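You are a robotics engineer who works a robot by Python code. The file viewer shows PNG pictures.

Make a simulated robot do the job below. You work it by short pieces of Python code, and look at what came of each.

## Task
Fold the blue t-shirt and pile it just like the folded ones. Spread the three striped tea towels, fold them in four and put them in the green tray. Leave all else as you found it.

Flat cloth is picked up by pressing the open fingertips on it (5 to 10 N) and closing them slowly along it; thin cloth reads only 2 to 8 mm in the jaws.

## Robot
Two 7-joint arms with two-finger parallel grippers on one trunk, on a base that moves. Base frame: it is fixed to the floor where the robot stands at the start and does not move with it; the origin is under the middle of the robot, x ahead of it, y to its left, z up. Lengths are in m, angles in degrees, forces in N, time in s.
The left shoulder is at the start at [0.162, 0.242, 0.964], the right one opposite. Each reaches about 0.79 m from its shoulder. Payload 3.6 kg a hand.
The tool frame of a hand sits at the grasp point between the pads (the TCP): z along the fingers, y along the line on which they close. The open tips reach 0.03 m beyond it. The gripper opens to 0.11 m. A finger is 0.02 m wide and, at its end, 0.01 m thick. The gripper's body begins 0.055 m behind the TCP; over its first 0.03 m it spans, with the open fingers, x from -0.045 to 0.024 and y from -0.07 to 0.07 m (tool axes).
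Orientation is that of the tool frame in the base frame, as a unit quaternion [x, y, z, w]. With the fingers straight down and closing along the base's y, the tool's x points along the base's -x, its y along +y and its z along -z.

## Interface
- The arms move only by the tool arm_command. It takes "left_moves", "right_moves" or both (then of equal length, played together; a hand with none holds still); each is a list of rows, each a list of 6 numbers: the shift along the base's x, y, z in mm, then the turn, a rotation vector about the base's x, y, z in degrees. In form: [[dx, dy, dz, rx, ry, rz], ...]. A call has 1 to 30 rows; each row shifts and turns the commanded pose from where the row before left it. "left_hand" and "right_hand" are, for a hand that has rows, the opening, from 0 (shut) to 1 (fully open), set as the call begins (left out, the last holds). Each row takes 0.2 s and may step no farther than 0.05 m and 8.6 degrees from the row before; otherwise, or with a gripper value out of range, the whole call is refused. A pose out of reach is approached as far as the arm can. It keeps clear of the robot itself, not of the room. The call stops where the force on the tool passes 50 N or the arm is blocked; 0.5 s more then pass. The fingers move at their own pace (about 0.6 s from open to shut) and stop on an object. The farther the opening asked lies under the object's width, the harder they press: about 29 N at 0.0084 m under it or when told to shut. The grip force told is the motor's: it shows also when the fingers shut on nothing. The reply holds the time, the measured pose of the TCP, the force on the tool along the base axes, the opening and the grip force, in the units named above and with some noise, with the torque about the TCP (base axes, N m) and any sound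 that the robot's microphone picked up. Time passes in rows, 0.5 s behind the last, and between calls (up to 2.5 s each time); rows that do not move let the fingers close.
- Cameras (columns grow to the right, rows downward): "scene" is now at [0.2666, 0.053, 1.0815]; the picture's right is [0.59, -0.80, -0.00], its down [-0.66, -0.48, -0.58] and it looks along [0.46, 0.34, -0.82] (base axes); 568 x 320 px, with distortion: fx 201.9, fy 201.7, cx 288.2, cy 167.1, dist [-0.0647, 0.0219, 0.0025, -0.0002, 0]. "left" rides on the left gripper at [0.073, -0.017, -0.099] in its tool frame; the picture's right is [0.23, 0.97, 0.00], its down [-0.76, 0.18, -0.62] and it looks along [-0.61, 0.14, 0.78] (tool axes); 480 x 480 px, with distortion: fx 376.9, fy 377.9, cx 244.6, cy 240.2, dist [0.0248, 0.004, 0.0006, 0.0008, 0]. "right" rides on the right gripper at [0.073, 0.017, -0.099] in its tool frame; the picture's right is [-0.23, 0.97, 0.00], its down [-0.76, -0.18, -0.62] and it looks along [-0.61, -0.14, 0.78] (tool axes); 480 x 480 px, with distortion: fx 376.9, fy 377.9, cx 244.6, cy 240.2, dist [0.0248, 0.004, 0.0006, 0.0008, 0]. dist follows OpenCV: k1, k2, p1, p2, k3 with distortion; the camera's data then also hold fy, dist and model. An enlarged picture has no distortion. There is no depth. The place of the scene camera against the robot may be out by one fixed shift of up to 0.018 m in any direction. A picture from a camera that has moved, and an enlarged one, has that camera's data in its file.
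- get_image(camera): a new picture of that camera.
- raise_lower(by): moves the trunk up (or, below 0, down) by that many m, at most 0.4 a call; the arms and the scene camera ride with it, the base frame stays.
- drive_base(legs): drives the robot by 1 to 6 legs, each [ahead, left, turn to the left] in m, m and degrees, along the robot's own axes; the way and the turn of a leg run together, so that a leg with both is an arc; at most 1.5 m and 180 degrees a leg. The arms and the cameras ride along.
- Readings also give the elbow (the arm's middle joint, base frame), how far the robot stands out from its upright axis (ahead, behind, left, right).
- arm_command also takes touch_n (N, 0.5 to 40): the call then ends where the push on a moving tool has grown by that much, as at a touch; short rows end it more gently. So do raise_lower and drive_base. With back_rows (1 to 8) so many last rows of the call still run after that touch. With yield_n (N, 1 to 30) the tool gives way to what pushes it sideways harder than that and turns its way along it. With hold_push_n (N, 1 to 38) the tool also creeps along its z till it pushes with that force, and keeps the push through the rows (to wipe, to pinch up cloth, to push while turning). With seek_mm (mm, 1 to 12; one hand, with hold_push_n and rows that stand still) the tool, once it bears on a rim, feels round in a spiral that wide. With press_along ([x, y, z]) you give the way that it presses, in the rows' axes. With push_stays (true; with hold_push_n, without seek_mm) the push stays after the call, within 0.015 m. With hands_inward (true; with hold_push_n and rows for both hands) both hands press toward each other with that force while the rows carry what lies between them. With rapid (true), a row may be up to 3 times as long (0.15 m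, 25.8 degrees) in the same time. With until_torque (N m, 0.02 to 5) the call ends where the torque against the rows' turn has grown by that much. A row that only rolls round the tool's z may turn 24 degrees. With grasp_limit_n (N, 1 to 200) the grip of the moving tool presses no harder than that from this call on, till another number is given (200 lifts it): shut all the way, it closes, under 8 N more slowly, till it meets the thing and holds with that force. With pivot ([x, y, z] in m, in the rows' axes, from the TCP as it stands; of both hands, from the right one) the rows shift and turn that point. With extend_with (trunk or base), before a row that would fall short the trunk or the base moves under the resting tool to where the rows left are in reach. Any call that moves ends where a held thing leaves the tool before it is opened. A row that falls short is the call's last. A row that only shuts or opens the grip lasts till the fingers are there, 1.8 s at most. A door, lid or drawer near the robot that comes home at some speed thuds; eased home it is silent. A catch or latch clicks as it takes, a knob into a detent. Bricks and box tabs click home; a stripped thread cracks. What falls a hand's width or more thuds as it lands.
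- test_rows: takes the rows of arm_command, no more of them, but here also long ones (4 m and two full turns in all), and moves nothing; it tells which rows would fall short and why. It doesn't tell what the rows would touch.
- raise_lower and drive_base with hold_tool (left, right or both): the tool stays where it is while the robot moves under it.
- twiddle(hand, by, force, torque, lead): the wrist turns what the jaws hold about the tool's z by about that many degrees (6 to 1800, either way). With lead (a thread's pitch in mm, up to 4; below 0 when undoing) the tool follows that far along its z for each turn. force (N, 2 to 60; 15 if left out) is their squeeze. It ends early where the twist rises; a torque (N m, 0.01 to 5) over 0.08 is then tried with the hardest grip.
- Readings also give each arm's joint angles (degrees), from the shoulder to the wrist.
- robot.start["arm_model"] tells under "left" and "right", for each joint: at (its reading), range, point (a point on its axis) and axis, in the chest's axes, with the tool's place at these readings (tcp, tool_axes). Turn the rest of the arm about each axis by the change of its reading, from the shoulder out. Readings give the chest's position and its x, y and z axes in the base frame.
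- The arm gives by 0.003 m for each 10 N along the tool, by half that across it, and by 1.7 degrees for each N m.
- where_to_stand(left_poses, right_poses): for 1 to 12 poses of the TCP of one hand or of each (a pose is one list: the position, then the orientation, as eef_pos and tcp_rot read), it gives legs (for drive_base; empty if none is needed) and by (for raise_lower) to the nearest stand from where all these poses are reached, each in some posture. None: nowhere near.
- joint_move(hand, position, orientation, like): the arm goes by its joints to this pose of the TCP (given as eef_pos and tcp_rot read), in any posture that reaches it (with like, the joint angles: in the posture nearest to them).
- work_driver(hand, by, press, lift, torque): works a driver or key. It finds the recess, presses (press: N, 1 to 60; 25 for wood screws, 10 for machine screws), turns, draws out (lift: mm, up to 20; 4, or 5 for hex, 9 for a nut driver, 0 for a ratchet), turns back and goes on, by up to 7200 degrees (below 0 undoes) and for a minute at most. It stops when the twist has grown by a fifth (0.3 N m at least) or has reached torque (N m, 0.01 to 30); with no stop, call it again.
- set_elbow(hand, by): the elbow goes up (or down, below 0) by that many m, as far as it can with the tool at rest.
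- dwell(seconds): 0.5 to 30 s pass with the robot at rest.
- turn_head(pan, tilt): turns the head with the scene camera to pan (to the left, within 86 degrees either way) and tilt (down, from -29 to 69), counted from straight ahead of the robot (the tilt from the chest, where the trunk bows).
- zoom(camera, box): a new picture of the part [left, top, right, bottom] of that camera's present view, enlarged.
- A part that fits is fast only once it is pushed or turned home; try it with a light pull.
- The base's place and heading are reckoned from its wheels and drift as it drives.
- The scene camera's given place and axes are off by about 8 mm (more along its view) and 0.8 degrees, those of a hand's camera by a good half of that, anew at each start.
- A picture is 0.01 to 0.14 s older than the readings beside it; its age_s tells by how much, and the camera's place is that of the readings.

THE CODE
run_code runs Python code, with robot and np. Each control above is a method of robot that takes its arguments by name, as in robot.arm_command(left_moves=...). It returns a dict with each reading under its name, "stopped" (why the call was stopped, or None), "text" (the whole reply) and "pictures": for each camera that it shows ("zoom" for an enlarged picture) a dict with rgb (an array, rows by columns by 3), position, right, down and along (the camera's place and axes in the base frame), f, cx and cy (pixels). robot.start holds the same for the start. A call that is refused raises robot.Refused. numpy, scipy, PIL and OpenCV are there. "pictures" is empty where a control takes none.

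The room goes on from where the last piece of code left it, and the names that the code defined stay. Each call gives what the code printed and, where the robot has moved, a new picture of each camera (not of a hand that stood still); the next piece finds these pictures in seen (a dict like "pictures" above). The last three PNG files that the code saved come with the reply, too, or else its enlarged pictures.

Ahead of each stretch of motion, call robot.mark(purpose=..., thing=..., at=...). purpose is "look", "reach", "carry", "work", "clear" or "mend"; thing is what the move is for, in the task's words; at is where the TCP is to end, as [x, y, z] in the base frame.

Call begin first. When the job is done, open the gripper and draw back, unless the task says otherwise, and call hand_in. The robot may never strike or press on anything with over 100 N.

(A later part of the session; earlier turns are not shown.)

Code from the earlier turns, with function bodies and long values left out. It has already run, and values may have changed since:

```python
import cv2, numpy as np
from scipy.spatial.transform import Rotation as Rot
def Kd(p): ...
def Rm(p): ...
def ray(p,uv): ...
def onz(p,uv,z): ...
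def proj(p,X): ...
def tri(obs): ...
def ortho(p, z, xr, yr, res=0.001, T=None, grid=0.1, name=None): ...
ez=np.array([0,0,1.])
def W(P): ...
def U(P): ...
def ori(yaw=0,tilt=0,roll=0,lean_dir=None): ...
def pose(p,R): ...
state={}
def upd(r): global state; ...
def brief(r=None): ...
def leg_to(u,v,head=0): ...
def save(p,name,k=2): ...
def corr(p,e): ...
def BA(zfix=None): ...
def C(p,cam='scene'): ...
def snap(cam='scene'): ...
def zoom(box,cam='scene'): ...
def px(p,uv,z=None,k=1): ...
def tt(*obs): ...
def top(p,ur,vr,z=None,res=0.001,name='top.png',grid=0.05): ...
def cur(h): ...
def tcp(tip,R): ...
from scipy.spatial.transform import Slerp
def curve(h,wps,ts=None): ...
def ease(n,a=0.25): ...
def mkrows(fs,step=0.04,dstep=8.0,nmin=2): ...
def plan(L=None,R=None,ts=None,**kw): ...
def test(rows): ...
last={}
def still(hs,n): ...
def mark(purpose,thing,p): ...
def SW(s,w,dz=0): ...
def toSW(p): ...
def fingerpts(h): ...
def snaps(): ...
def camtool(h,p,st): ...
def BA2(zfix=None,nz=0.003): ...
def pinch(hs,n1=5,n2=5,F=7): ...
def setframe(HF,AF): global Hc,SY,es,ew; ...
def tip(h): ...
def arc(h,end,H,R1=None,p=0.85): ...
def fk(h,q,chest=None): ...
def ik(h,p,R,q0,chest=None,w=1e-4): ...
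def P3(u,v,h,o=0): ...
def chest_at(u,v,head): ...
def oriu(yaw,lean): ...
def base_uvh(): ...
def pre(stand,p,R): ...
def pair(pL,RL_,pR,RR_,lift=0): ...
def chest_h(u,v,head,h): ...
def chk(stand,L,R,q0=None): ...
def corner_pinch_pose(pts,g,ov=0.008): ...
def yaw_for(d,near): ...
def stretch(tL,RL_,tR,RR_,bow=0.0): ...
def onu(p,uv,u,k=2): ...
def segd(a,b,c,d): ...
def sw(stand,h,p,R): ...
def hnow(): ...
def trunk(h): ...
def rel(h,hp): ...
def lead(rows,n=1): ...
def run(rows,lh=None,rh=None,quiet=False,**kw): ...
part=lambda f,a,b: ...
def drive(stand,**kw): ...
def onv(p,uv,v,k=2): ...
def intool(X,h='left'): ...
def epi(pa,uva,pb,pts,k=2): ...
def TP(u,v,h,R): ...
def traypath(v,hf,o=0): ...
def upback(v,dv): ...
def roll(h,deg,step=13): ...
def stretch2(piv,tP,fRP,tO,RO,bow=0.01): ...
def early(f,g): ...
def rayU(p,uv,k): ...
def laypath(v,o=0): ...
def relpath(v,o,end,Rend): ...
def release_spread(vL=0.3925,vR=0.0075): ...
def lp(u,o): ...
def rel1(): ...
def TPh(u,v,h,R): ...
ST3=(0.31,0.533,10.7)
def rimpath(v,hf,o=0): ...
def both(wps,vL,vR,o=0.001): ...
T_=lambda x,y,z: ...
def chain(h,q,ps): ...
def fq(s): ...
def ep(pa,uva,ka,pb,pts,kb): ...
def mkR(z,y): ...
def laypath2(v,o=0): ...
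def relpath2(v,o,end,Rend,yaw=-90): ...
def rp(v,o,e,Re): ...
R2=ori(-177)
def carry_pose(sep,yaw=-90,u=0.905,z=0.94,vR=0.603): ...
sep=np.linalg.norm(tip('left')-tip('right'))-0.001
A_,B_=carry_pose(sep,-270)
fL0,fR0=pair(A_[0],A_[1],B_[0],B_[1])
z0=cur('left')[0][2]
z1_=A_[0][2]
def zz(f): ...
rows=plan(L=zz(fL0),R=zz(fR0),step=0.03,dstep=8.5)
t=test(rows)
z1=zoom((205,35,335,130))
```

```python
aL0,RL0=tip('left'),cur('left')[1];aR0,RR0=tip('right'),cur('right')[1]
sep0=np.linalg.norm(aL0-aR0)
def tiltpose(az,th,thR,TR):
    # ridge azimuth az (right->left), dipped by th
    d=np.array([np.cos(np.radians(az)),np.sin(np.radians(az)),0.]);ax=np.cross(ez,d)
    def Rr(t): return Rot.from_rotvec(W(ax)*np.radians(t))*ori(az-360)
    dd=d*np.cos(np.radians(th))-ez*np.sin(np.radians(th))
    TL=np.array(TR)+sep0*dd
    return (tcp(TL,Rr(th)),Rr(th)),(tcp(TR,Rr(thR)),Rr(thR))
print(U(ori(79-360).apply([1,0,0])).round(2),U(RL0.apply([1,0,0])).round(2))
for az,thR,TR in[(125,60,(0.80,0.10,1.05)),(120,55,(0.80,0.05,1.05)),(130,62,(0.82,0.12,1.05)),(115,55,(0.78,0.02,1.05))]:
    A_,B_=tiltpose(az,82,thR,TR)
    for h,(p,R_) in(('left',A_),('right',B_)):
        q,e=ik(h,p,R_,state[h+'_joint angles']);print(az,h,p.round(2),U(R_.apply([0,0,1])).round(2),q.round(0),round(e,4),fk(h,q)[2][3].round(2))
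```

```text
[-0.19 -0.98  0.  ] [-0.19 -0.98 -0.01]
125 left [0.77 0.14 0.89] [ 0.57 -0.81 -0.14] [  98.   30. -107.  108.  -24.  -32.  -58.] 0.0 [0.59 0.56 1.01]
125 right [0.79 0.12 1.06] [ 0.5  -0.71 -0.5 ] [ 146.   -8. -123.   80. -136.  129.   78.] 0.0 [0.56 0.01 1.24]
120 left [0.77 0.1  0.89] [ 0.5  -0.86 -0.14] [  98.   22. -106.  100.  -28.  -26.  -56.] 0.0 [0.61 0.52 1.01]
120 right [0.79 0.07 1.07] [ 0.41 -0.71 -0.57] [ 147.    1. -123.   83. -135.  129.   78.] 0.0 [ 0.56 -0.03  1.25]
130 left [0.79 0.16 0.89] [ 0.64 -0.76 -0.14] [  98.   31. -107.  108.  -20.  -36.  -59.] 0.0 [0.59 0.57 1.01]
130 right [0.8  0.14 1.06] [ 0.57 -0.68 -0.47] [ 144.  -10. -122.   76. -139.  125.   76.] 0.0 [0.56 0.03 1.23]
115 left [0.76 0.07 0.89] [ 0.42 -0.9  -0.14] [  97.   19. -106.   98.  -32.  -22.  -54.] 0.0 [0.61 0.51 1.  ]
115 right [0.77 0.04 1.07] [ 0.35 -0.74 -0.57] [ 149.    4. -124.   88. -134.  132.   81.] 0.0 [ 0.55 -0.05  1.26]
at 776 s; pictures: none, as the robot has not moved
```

```python
TRk=np.array([0.78,0.04,1.03]);az=106
sL0=Slerp([0,1],Rot.concatenate([RL0,ori(79-360)]));
def tiltpath(a0,a1,th0,th1,r0,r1,T0,T1,lean0=0,lean1=0):
    def g(t,i):
        A_=tiltpose(a0+(a1-a0)*t,th0+(th1-th0)*t,r0+(r1-r0)*t,T0+(T1-T0)*t)[i]
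        a=a0+(a1-a0)*t;d=np.array([np.cos(np.radians(a)),np.sin(np.radians(a)),0.])
        tp=A_[0]+0.03*U(A_[1].apply([0,0,1]))
        R_=A_[1]*Rot.from_euler('x',lean0+(lean1-lean0)*t,degrees=True)
        return tcp(tp,R_),R_
    return (lambda t:g(t,0)),(lambda t:g(t,1))
a0=np.degrees(np.arctan2(*(aL0-aR0)[[1,0]]))
e_=(ori(a0-360).inv()*RR0).as_rotvec(degrees=True);print(a0,e_)
fL,fR=tiltpath(a0,az,0,84,0,55,aR0,TRk,e_[0],0)
print(fL(0)[0]-cur('left')[0],fR(0)[0]-cur('right')[0])
rows=plan(L=fL,R=fR,step=0.03,dstep=8)
t=test(rows)
if 'short' not in t:
    mark('mend','red tea towel',fL(1)[0])
    run(rows);snaps();save(last['scene'],'s.png',2);save(last['left'],'l.png',1.5);save(last['right'],'r.png',1.5)
```

```text
79.25643108169716 [11.8647  0.0155  0.0471]
[ 0.      0.0002 -0.0008] [-0. -0.  0.]
14 rows: every row is in reach
t 779.2 stopped=None
 l tcp [0.7673 0.0868 0.8654] tip [0.7755 0.0581 0.8621] z [ 0.27 -0.96 -0.11] y [-0.96 -0.28 -0.01] F [-0.5 -1.   2. ] gap 0.0034 gf 29.3
    q [70.4, 20.3, -72.2, 89.6, -78.1, 16.4, -54.4] elbow [0.563 0.514 0.888]
 r tcp [0.7736 0.0635 1.0471] tip [0.7803 0.0398 1.0299] z [ 0.22 -0.79 -0.57] y [-0.96 -0.27 -0.  ] F [ 0.7  0.5 -2.4] gap 0.0034 gf 29.0
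    q [144.5, -3.0, -126.6, 77.5, -133.8, 138.9, 79.8] elbow [ 0.566 -0.011  1.236]
 base uv [0.1932 0.1947] head -0.3 trunk [-0.177, 0.586] chest [0.293 0.191 1.063]
at 779 s; pictures: scene, right, left, s.png, l.png, r.png
```

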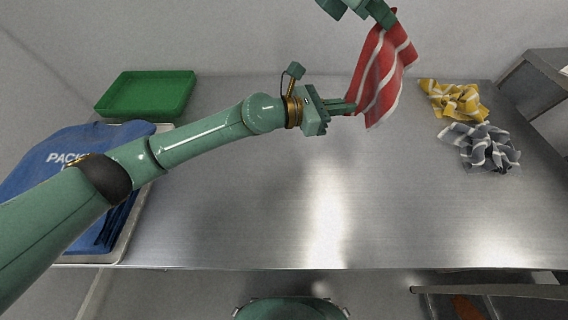

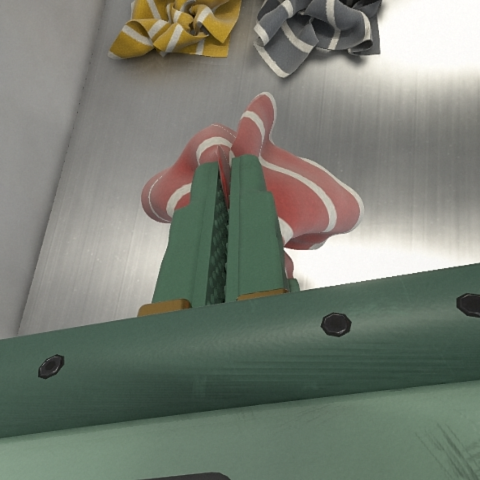

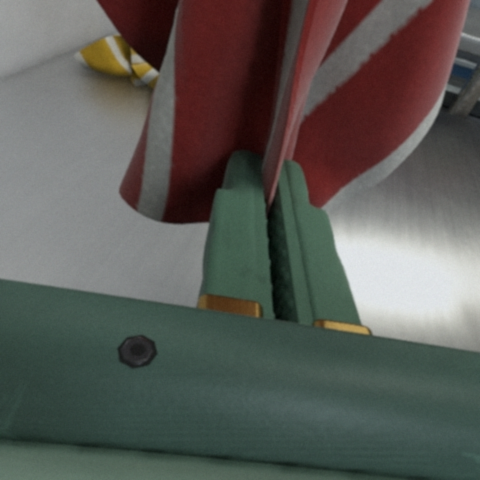

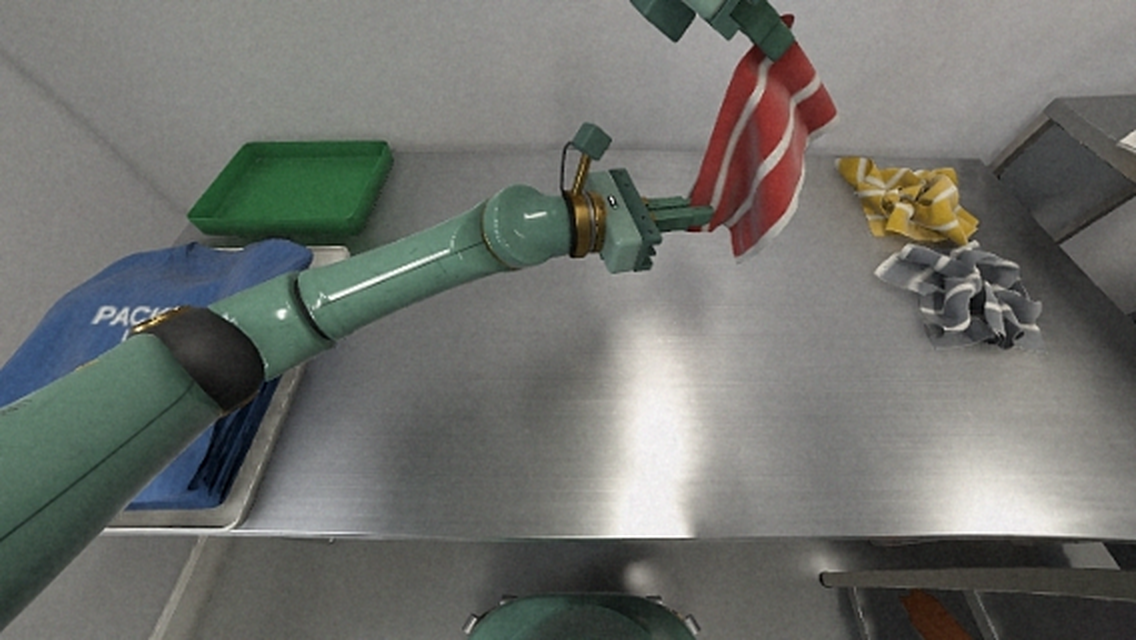

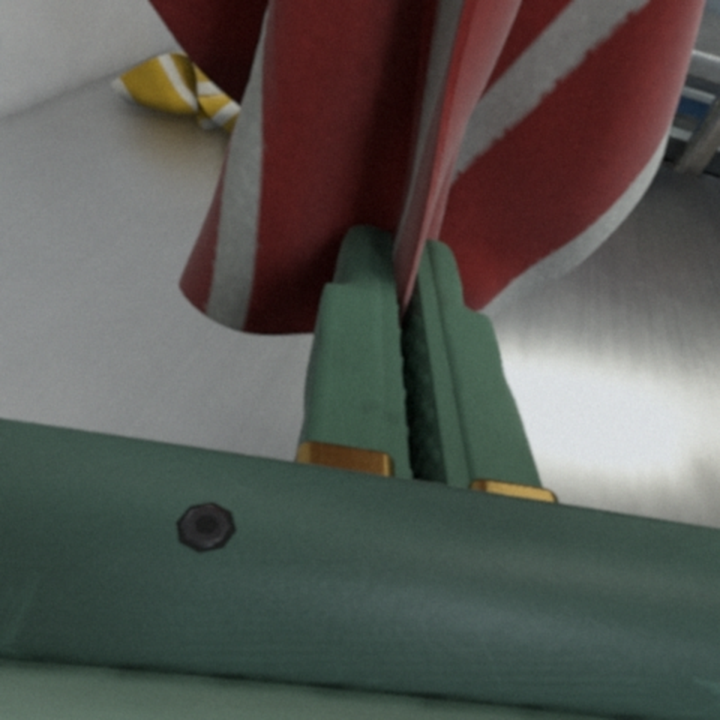

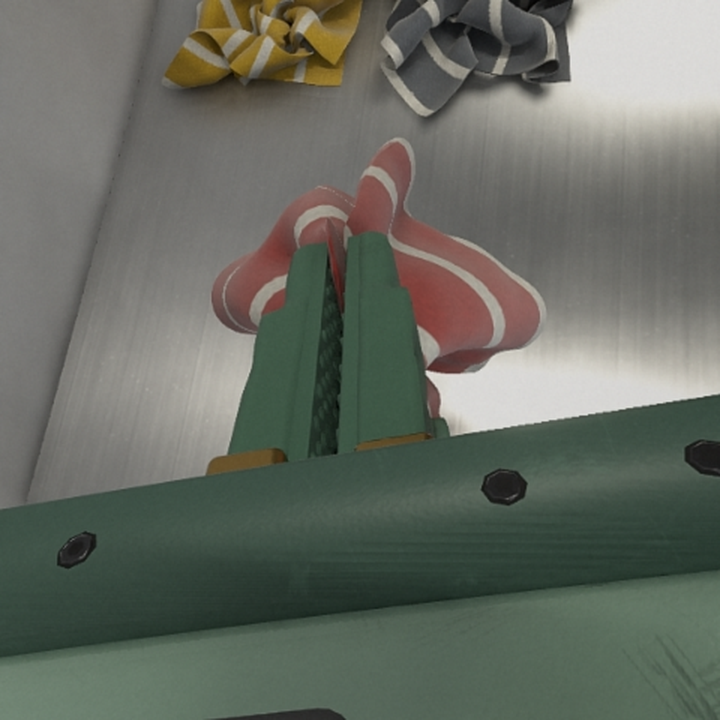

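```python
fL,fR=tiltpath(az,az,84,52,55,48,TRk,TRk+np.array([0,0,-0.02]))
rows=plan(L=fL,R=fR,step=0.02,dstep=6)
t=test(rows)
if 'short' not in t:
    run(rows);snaps();z1=zoom((300,0,430,150));save(z1,'z1.png',2);save(last['left'],'l.png',1.5);save(last['right'],'r.png',1.5)
```

```text
7 rows: every row is in reach
t 781.8 stopped=None
 l tcp [0.7439 0.1637 0.8952] tip [0.7505 0.1411 0.8766] z [ 0.22 -0.75 -0.62] y [-0.96 -0.27 -0.01] F [-0.  -1.2  0.5] gap 0.0034 gf 28.9
    q [103.8, 31.9, -95.3, 104.9, -102.6, 37.8, -11.1] elbow [0.592 0.573 1.044]
 r tcp [0.7743 0.0616 1.0305] tip [0.7806 0.0402 1.0105] z [ 0.21 -0.72 -0.67] y [-0.96 -0.27 -0.01] F [ 0.4  1.  -0.9] gap 0.0034 gf 28.7
    q [141.3, 1.5, -121.9, 78.9, -132.9, 136.3, 83.4] elbow [ 0.576 -0.035  1.226]
 base uv [0.1932 0.1947] head -0.3 trunk [-0.177, 0.586] chest [0.293 0.191 1.064]
at 782 s; pictures: scene, right, left, z1.png, l.png, r.png
```

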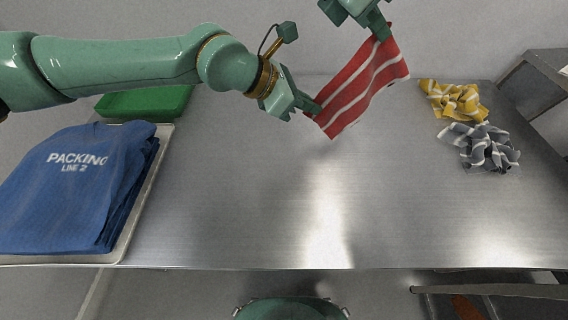

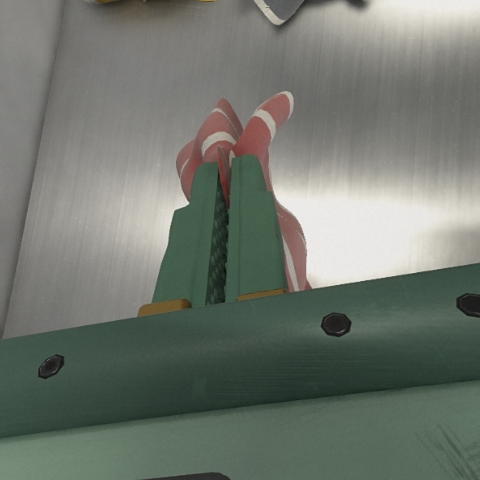

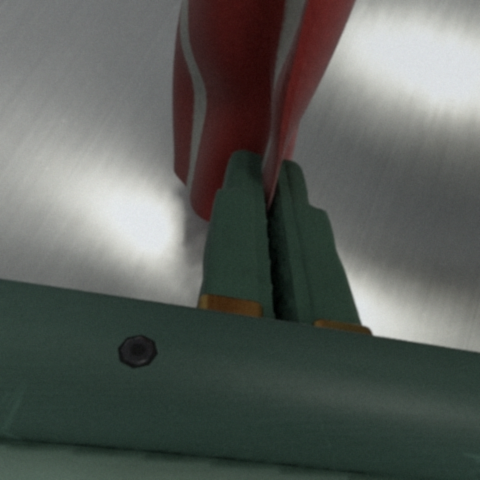

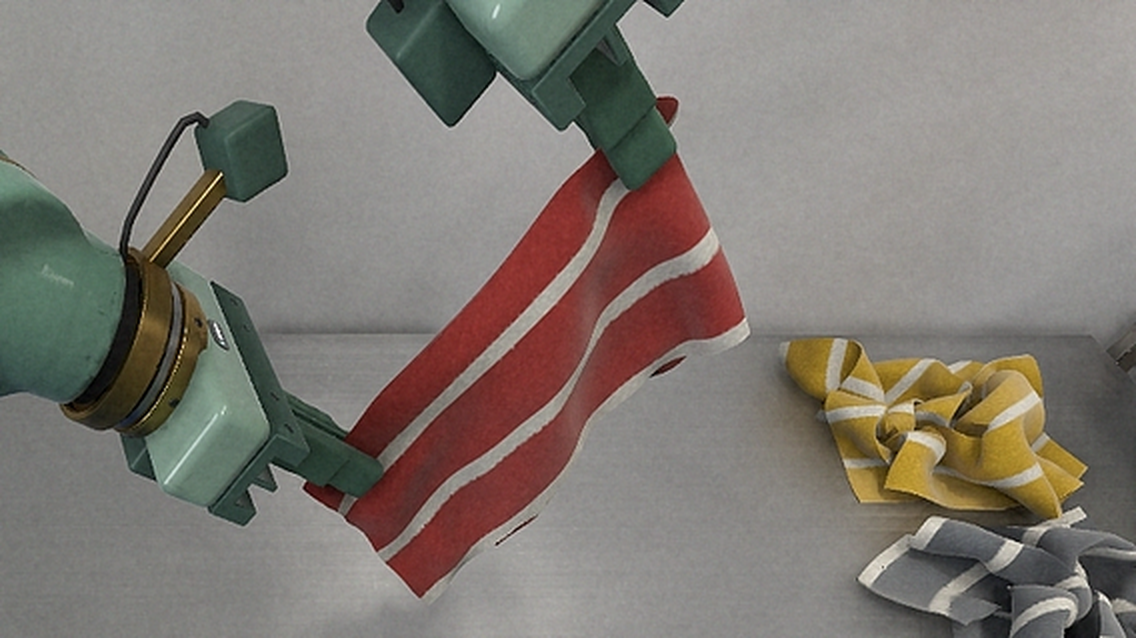

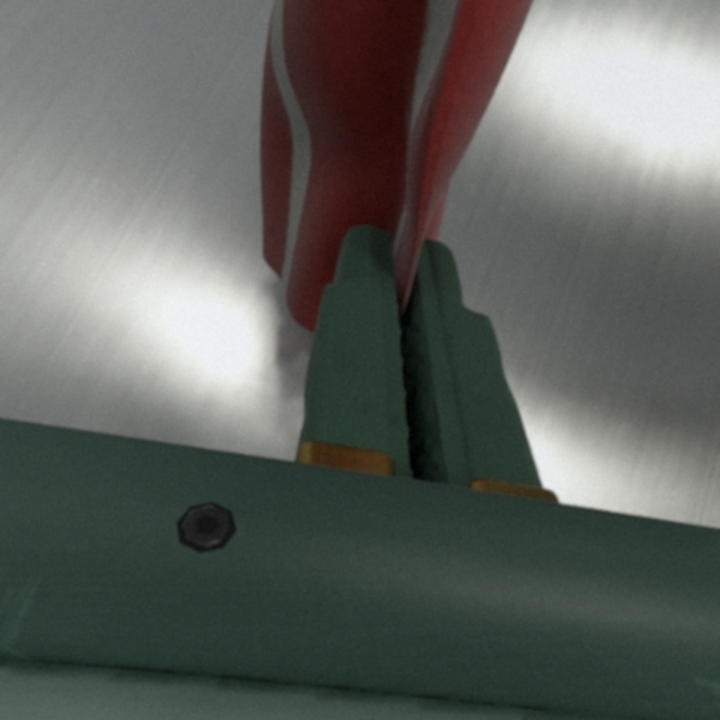

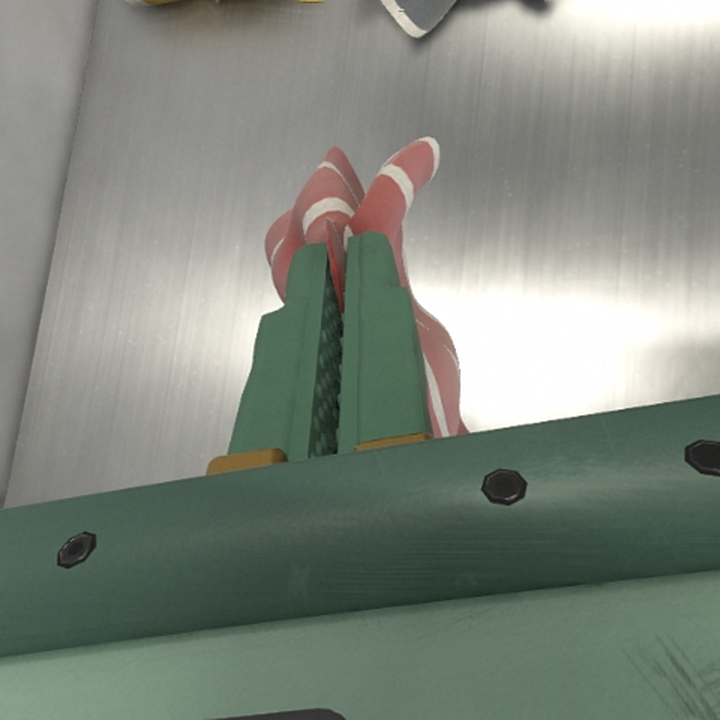

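```python
p0,R_=cur('left');tp=tip('left')
tg=tp+U(R_.apply([0.026,0,0.007]))
Rn=R_*Rot.from_euler('y',6,degrees=True)
print(U(Rn.apply([0,0,1])).round(2),U(R_.apply([0,0,1])).round(2))
rows=lead(plan(L=[(tcp(tg,Rn),Rn)],step=0.012),1)
t=test(rows)
if 'short' not in t:
    mark('mend','red tea towel',tcp(tg,Rn))
    run(rows,lh=0.2,quiet=True)
    z1=zoom((300,0,430,150));save(z1,'z1.png',2);snaps();save(last['left'],'l.png',1.5)
```

```text
[ 0.23 -0.81 -0.54] [ 0.22 -0.75 -0.62]
3 rows: every row is in reach
at 784 s; pictures: scene, left, z1.png, l.png
```

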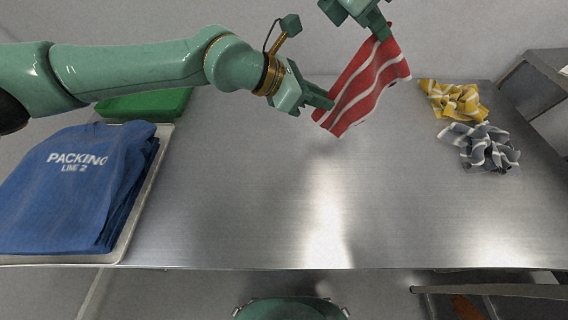

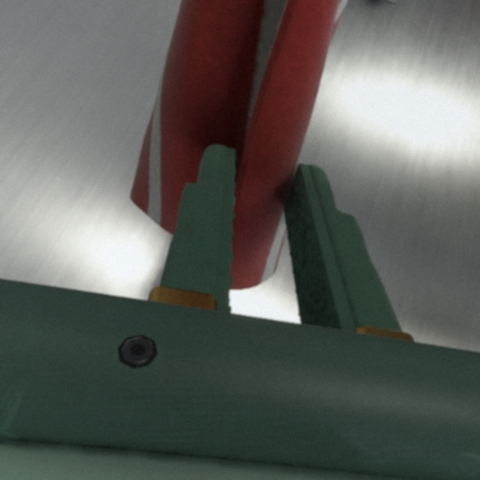

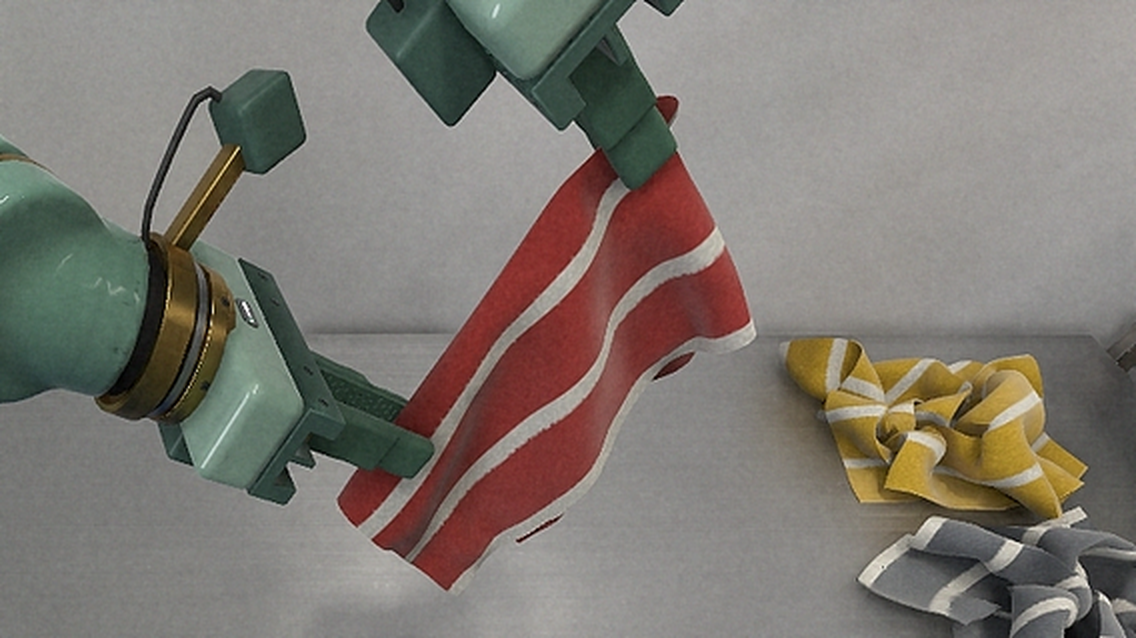

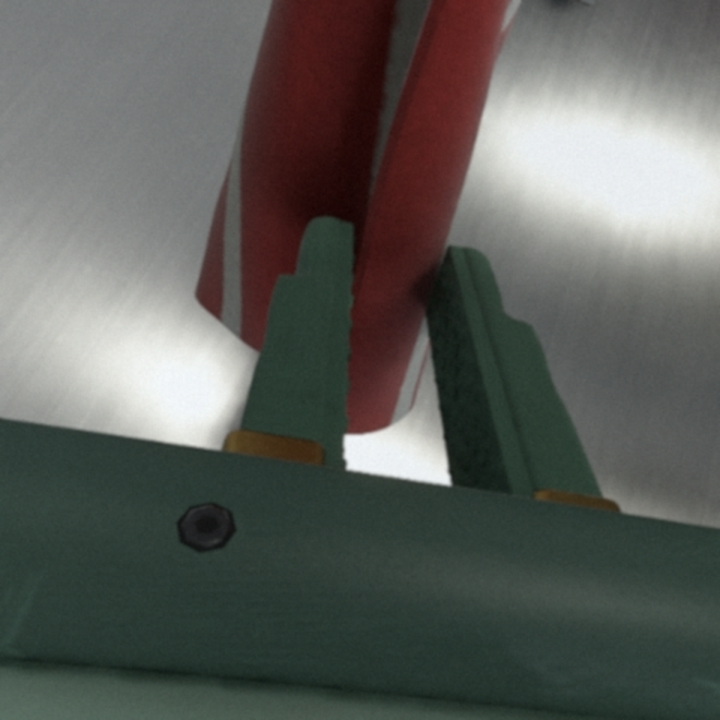

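```python
p0,R_=cur('left')
rows=lead(plan(L=[(p0+U(R_.apply([0.001,0,0.019])),R_)],step=0.01),1)
run(rows,lh=0.34,quiet=True)
run(still(['left'],3),lh=0,grasp_limit_n=25)
z1=zoom((300,0,430,150));save(z1,'z1.png',2);snaps();save(last['left'],'l.png',1.5)
print(np.linalg.norm(tip('left')-tip('right')),intool(tip('left'),'right'))
```

```text
t 787.9 stopped=None
 l tcp [0.754  0.1287 0.8991] tip [0.761  0.1043 0.8831] z [ 0.23 -0.81 -0.53] y [-0.96 -0.27 -0.01] F [-0.3 -1.   0.2] gap 0.0036 gf 24.5
    q [100.0, 27.5, -92.7, 100.8, -104.4, 32.2, -8.9] elbow [0.6   0.551 1.026]
 r tcp [0.7745 0.0618 1.0305] tip [0.7807 0.0403 1.0105] z [ 0.21 -0.72 -0.67] y [-0.96 -0.27 -0.01] F [ 0.6  0.8 -0.6] gap 0.0034 gf 28.8
    q [141.3, 1.5, -122.0, 78.9, -132.9, 136.3, 83.4] elbow [ 0.576 -0.034  1.226]
 base uv [0.1932 0.1947] head -0.3 trunk [-0.177, 0.586] chest [0.293 0.191 1.064]
0.14390595471980824 [-0.1396  0.0025  0.0649]
at 788 s; pictures: scene, left, z1.png, l.png
```

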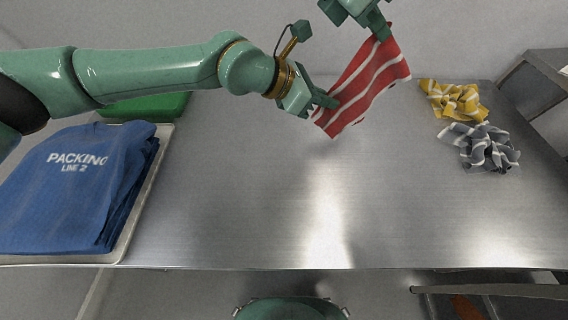

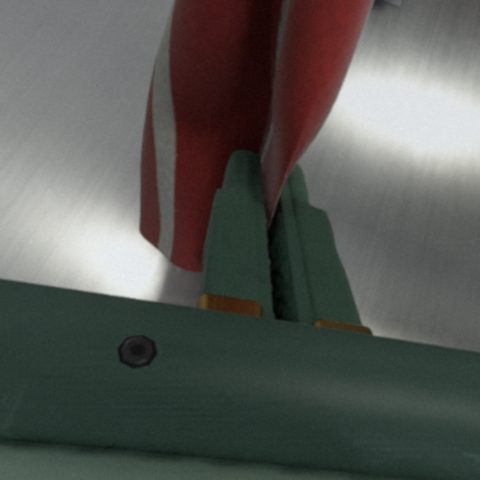

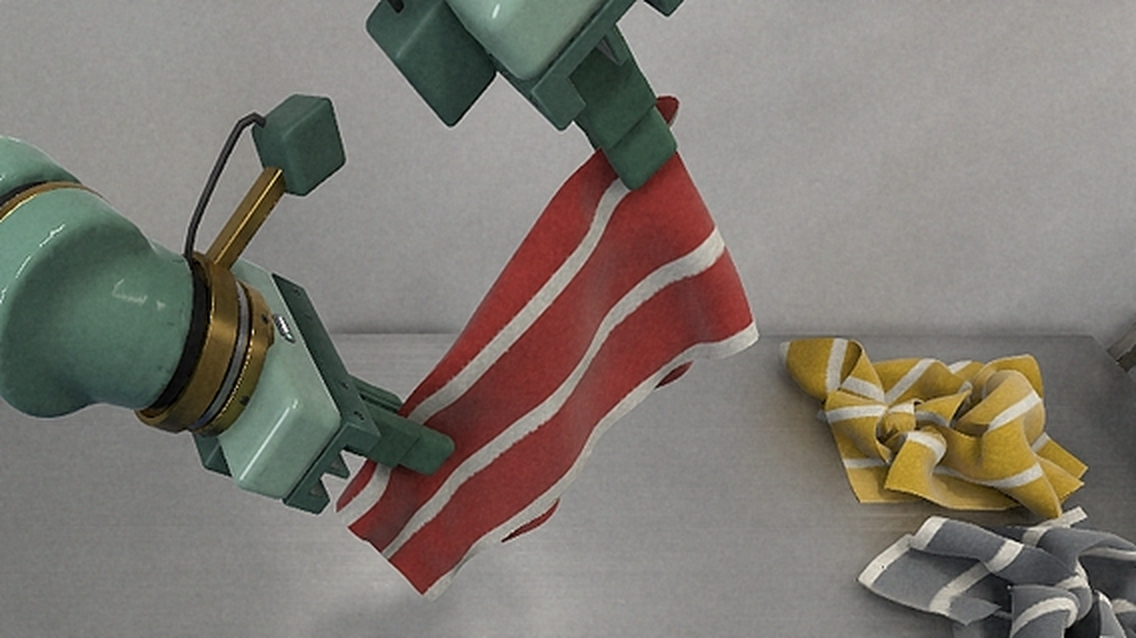

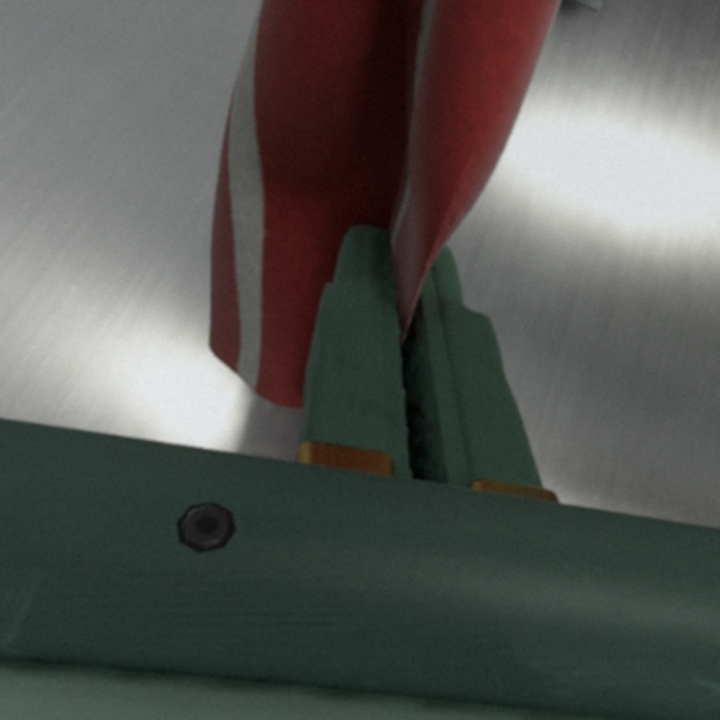

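```python
def RLtray(lean,tl=9): return oriu(-270,lean)*Rot.from_euler('y',tl,degrees=True)
print(U(RLtray(0).apply([0,0,1])).round(2))
sepv=0.1425;dzL=-0.014
a,Ra=pre(ST3,(0.905,0.603+sepv,0.945+dzL),RLtray(12));b,Rb=pre(ST3,(0.905,0.603,0.945),oriu(-270,12))
fL,fR=stretch(a,Ra,b,Rb,bow=0.0)
rows=plan(L=fL,R=fR,step=0.03,dstep=7)
t=test(rows)
if 'short' not in t:
    mark('carry','red tea towel',(1.03,0.69,0.75))
    run(rows);snaps();z1=zoom((205,35,335,130));save(z1,'z1.png',2);save(last['left'],'l.png',1.5);save(last['right'],'r.png',1.5)
```

```text
[ 0.   -0.16 -0.99]
10 rows: every row is in reach
t 790.5 stopped=None
 l tcp [0.8129 0.2956 0.96  ] tip [0.8182 0.2899 0.931 ] z [ 0.18 -0.19 -0.97] y [-0.96  0.18 -0.21] F [ 0.1 -0.2 -0.5] gap 0.0036 gf 24.9
    q [129.3, 26.2, -109.5, 84.1, -93.5, 81.7, -71.5] elbow [0.584 0.546 1.164]
 r tcp [0.7834 0.1512 0.9745] tip [0.7897 0.1501 0.9452] z [ 0.21 -0.04 -0.98] y [-0.96  0.18 -0.21] F [ 0.6  0.8 -0.2] gap 0.0034 gf 29.4
    q [115.6, 13.8, -84.2, 82.2, -134.5, 119.2, 128.1] elbow [ 0.616 -0.097  1.112]
 base uv [0.1932 0.1947] head -0.3 trunk [-0.177, 0.586] chest [0.293 0.191 1.064]
at 791 s; pictures: scene, right, left, z1.png, l.png, r.png
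```

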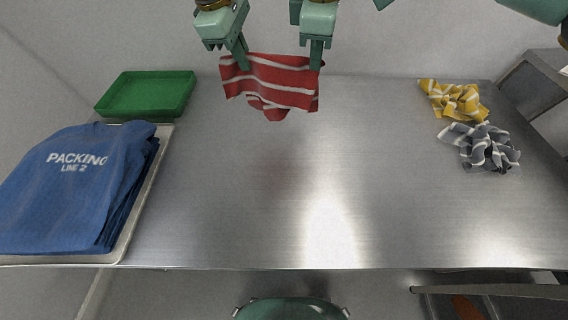

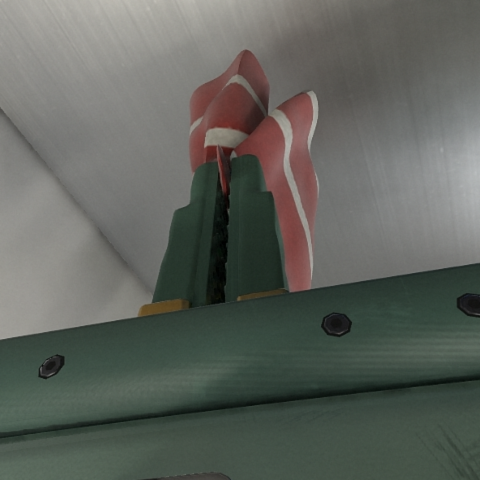

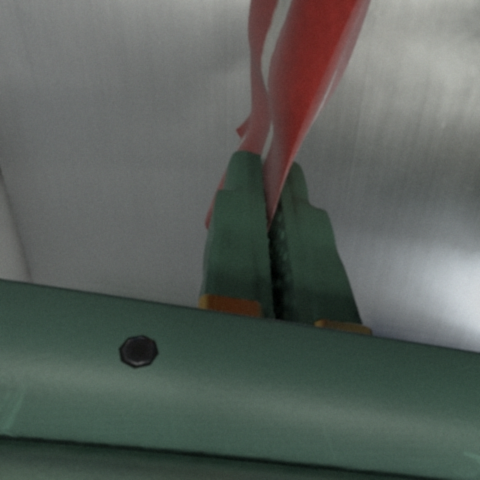

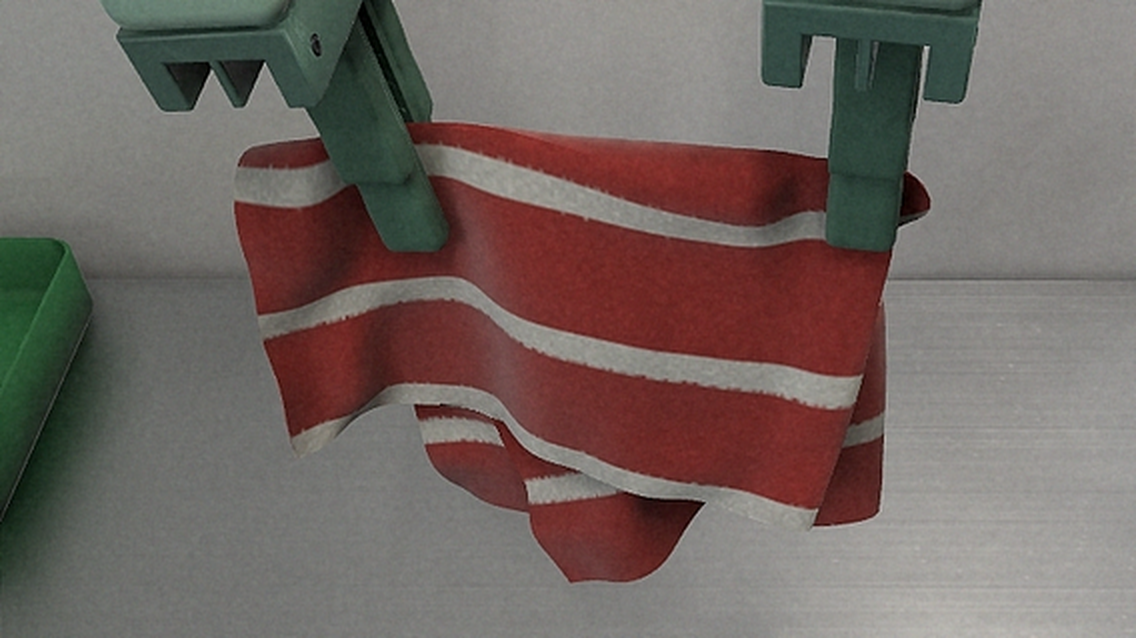

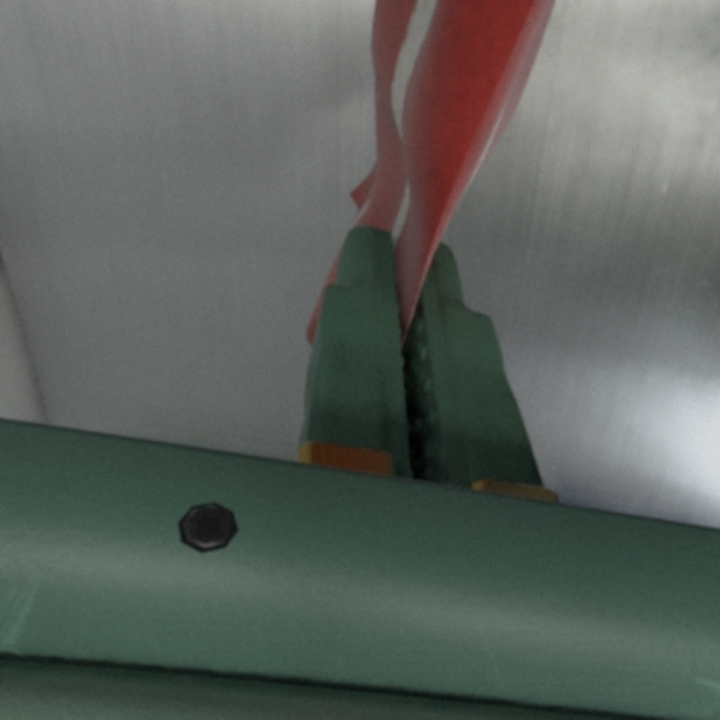

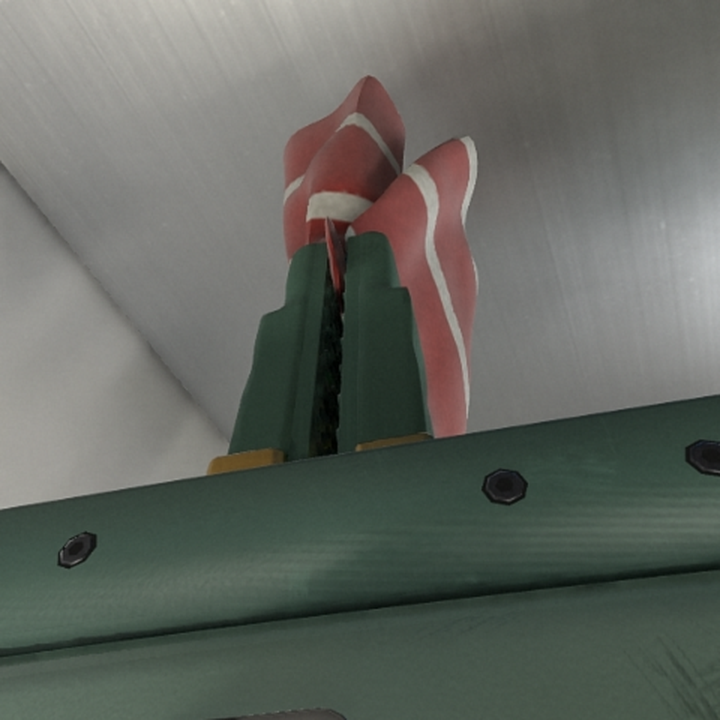

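```python
import time, inspect
brief()
snaps()
for c in ['scene','left','right']:
    save(last[c],f'/tmp/{c}.png',2 if c=='scene' else 1)
```

```text
t 790.5 stopped=None
 l tcp [0.8129 0.2956 0.96  ] tip [0.8182 0.2899 0.931 ] z [ 0.18 -0.19 -0.97] y [-0.96  0.18 -0.21] F [ 0.1 -0.2 -0.5] gap 0.0036 gf 24.9
    q [129.3, 26.2, -109.5, 84.1, -93.5, 81.7, -71.5] elbow [0.584 0.546 1.164]
 r tcp [0.7834 0.1512 0.9745] tip [0.7897 0.1501 0.9452] z [ 0.21 -0.04 -0.98] y [-0.96  0.18 -0.21] F [ 0.6  0.8 -0.2] gap 0.0034 gf 29.4
    q [115.6, 13.8, -84.2, 82.2, -134.5, 119.2, 128.1] elbow [ 0.616 -0.097  1.112]
 base uv [0.1932 0.1947] head -0.3 trunk [-0.177, 0.586] chest [0.293 0.191 1.064]
at 791 s; pictures: scene.png, left.png, right.png
```

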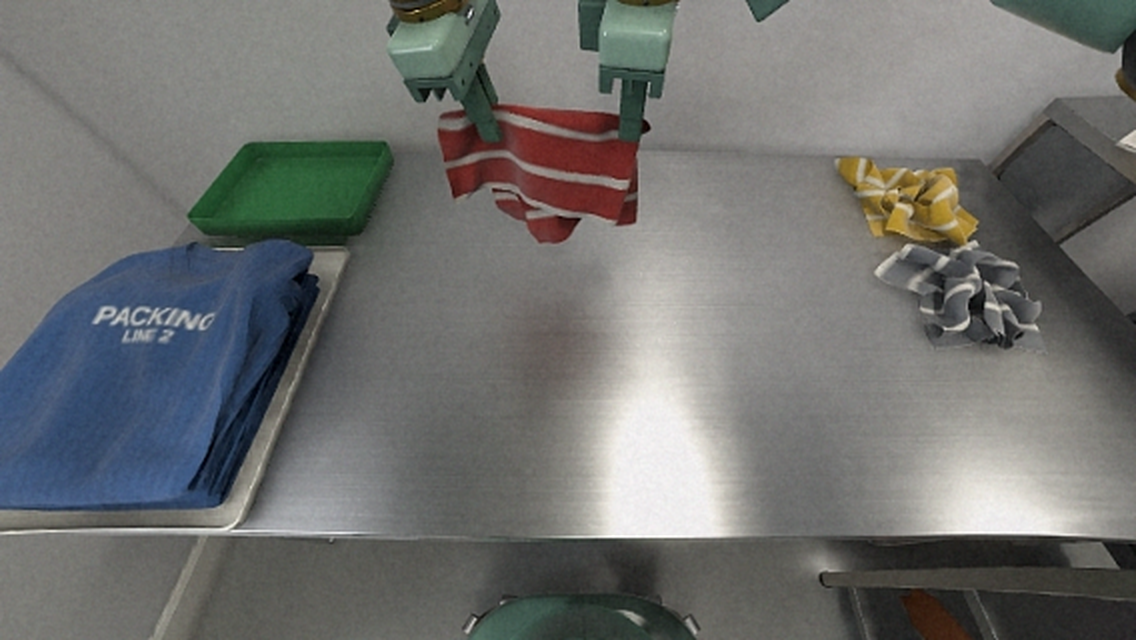

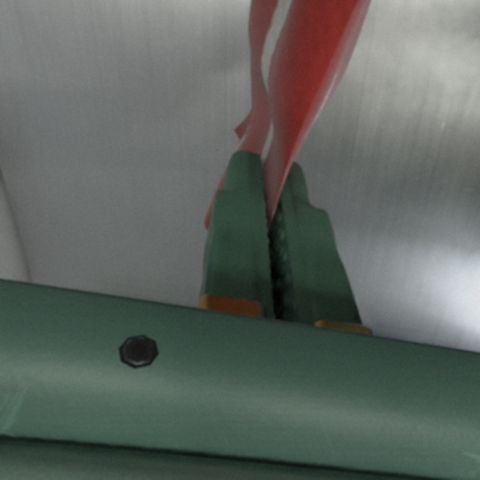

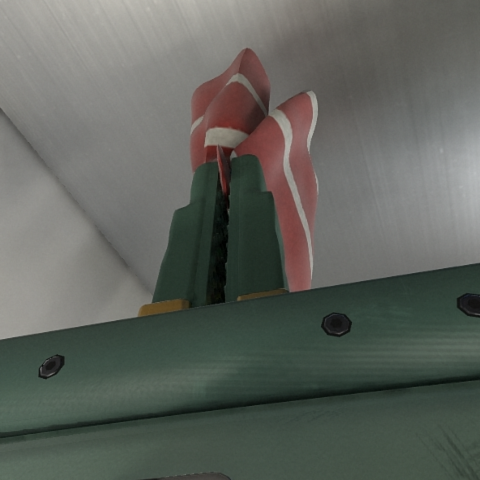

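```python
z1=zoom([205,35,340,135],'scene');save(z1,'/tmp/z1.png',1)
print(z1['rgb'].shape if isinstance(z1,dict) else type(z1))
z2=zoom([120,0,400,280],'right');save(z2,'/tmp/z2.png',1)
z3=zoom([130,0,400,270],'left');save(z3,'/tmp/z3.png',1)
```

```text
(319, 568, 3)
at 791 s; pictures: z1.png, z2.png, z3.png
```

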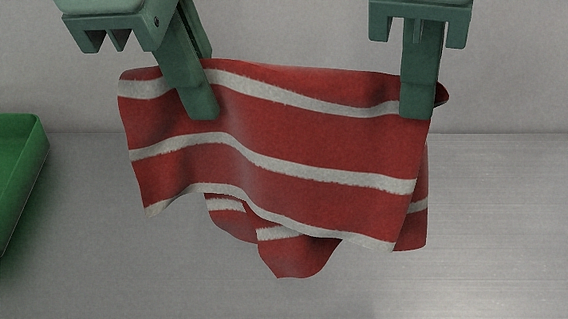

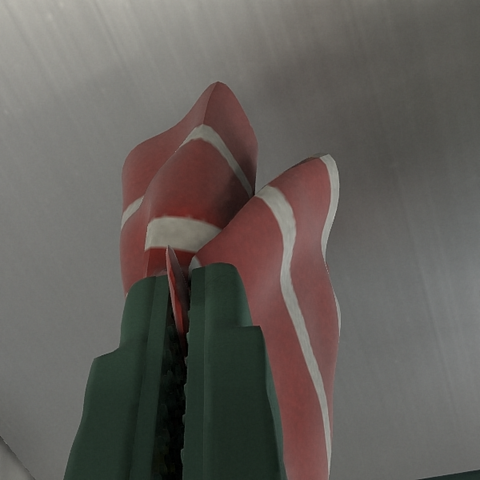

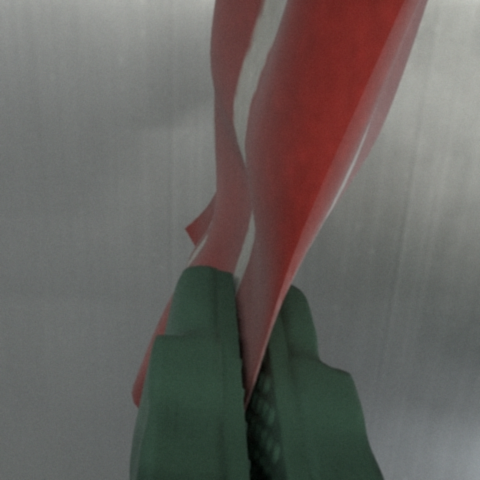

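```python
for uv in [(278,277),(210,226),(148,215),(255,243)]:
    print(uv,tt((z1,uv,1),(z3,(186,232),1)))
    print(uv,tt((z1,uv,1),(z3,(135,403),1)))
z4=zoom([235,70,300,110],'scene');save(z4,'/tmp/z4.png',2)
```

```text
(278, 277) (array([0.8647, 0.285 , 0.7253]), array([0.0268, 0.0268]))
(278, 277) (array([0.8404, 0.3052, 0.8001]), array([0.0668, 0.0668]))
(210, 226) (array([0.8544, 0.3069, 0.7915]), array([0.0071, 0.0071]))
(210, 226) (array([0.8657, 0.3413, 0.8001]), array([0.0294, 0.0294]))
(148, 215) (array([0.8425, 0.3275, 0.8167]), array([0.0332, 0.0332]))
(148, 215) (array([0.8782, 0.378 , 0.7854]), array([0.0021, 0.0021]))
(255, 243) (array([0.8584, 0.2897, 0.771 ]), array([0.0136, 0.0136]))
(255, 243) (array([0.8501, 0.3141, 0.8129]), array([0.0502, 0.0502]))
at 791 s; pictures: z4.png
```

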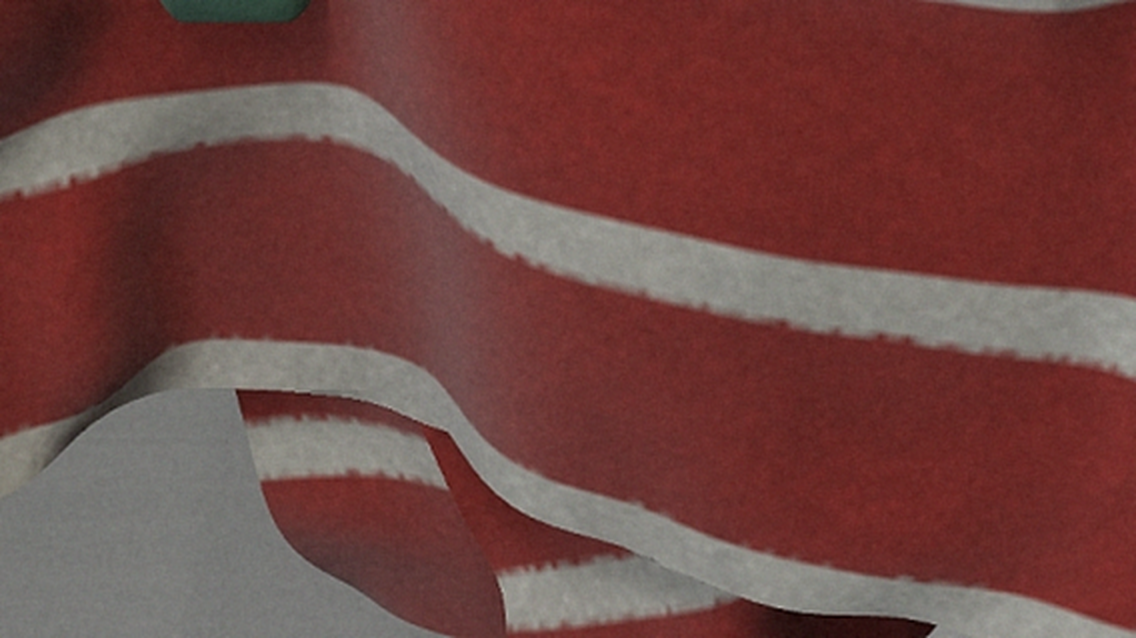

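```python
wp=[(0.765,0.185,10,0.120),(0.71,0.135,8,0.100),(0.63,0.075,4,0.090),(0.565,0.030,0,0.088)]
Lw=[TP(u+(0.012 if i==0 else 0),v+0.143,h-0.014,RLtray(l)) for i,(u,h,l,v) in enumerate(wp)]
Rw=[TP(u,v,h,oriu(-270,l)) for (u,h,l,v) in wp]
rows=plan(L=Lw,R=Rw,step=0.03)
t=test(rows);print(len(rows['left_moves']))
```

```text
14 rows: every row is in reach
14
at 791 s; pictures: scene
```

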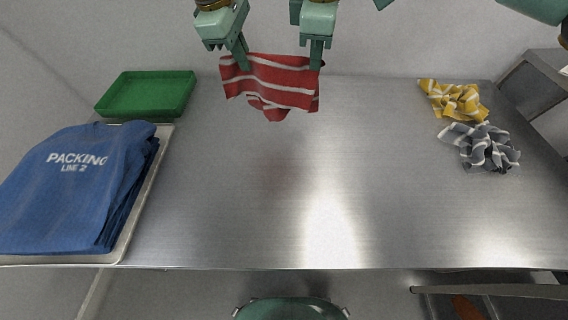

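```python
mark('mend','red tea towel',Rw[-1][0])
run(rows)
snaps();save(last['scene'],'/tmp/s.png',2)
top(last['scene'],(0.48,0.85),(-0.02,0.38),res=0.0006,name='/tmp/top.png')
```

```text
t 794.5 stopped=None
 l tcp [0.5646 0.2347 0.7499] tip [0.5647 0.2299 0.7203] z [ 0.   -0.16 -0.99] y [-1. -0. -0.] F [ 0.8 -0.5  3.1] gap 0.0036 gf 24.3
    q [109.2, 21.4, -118.7, 125.9, -126.5, 67.5, 0.0] elbow [0.612 0.522 1.061]
 r tcp [0.5648 0.0876 0.7625] tip [0.5648 0.0877 0.7325] z [ 0.  0. -1.] y [-1.  0. -0.] F [0.5 1.3 0.1] gap 0.0034 gf 28.6
    q [85.7, 34.1, -92.2, 130.0, -147.4, 110.0, 150.5] elbow [ 0.568 -0.202  0.962]
 base uv [0.1932 0.1947] head -0.3 trunk [-0.177, 0.586] chest [0.293 0.191 1.064]
at 795 s; pictures: scene, right, left, s.png, top.png
```

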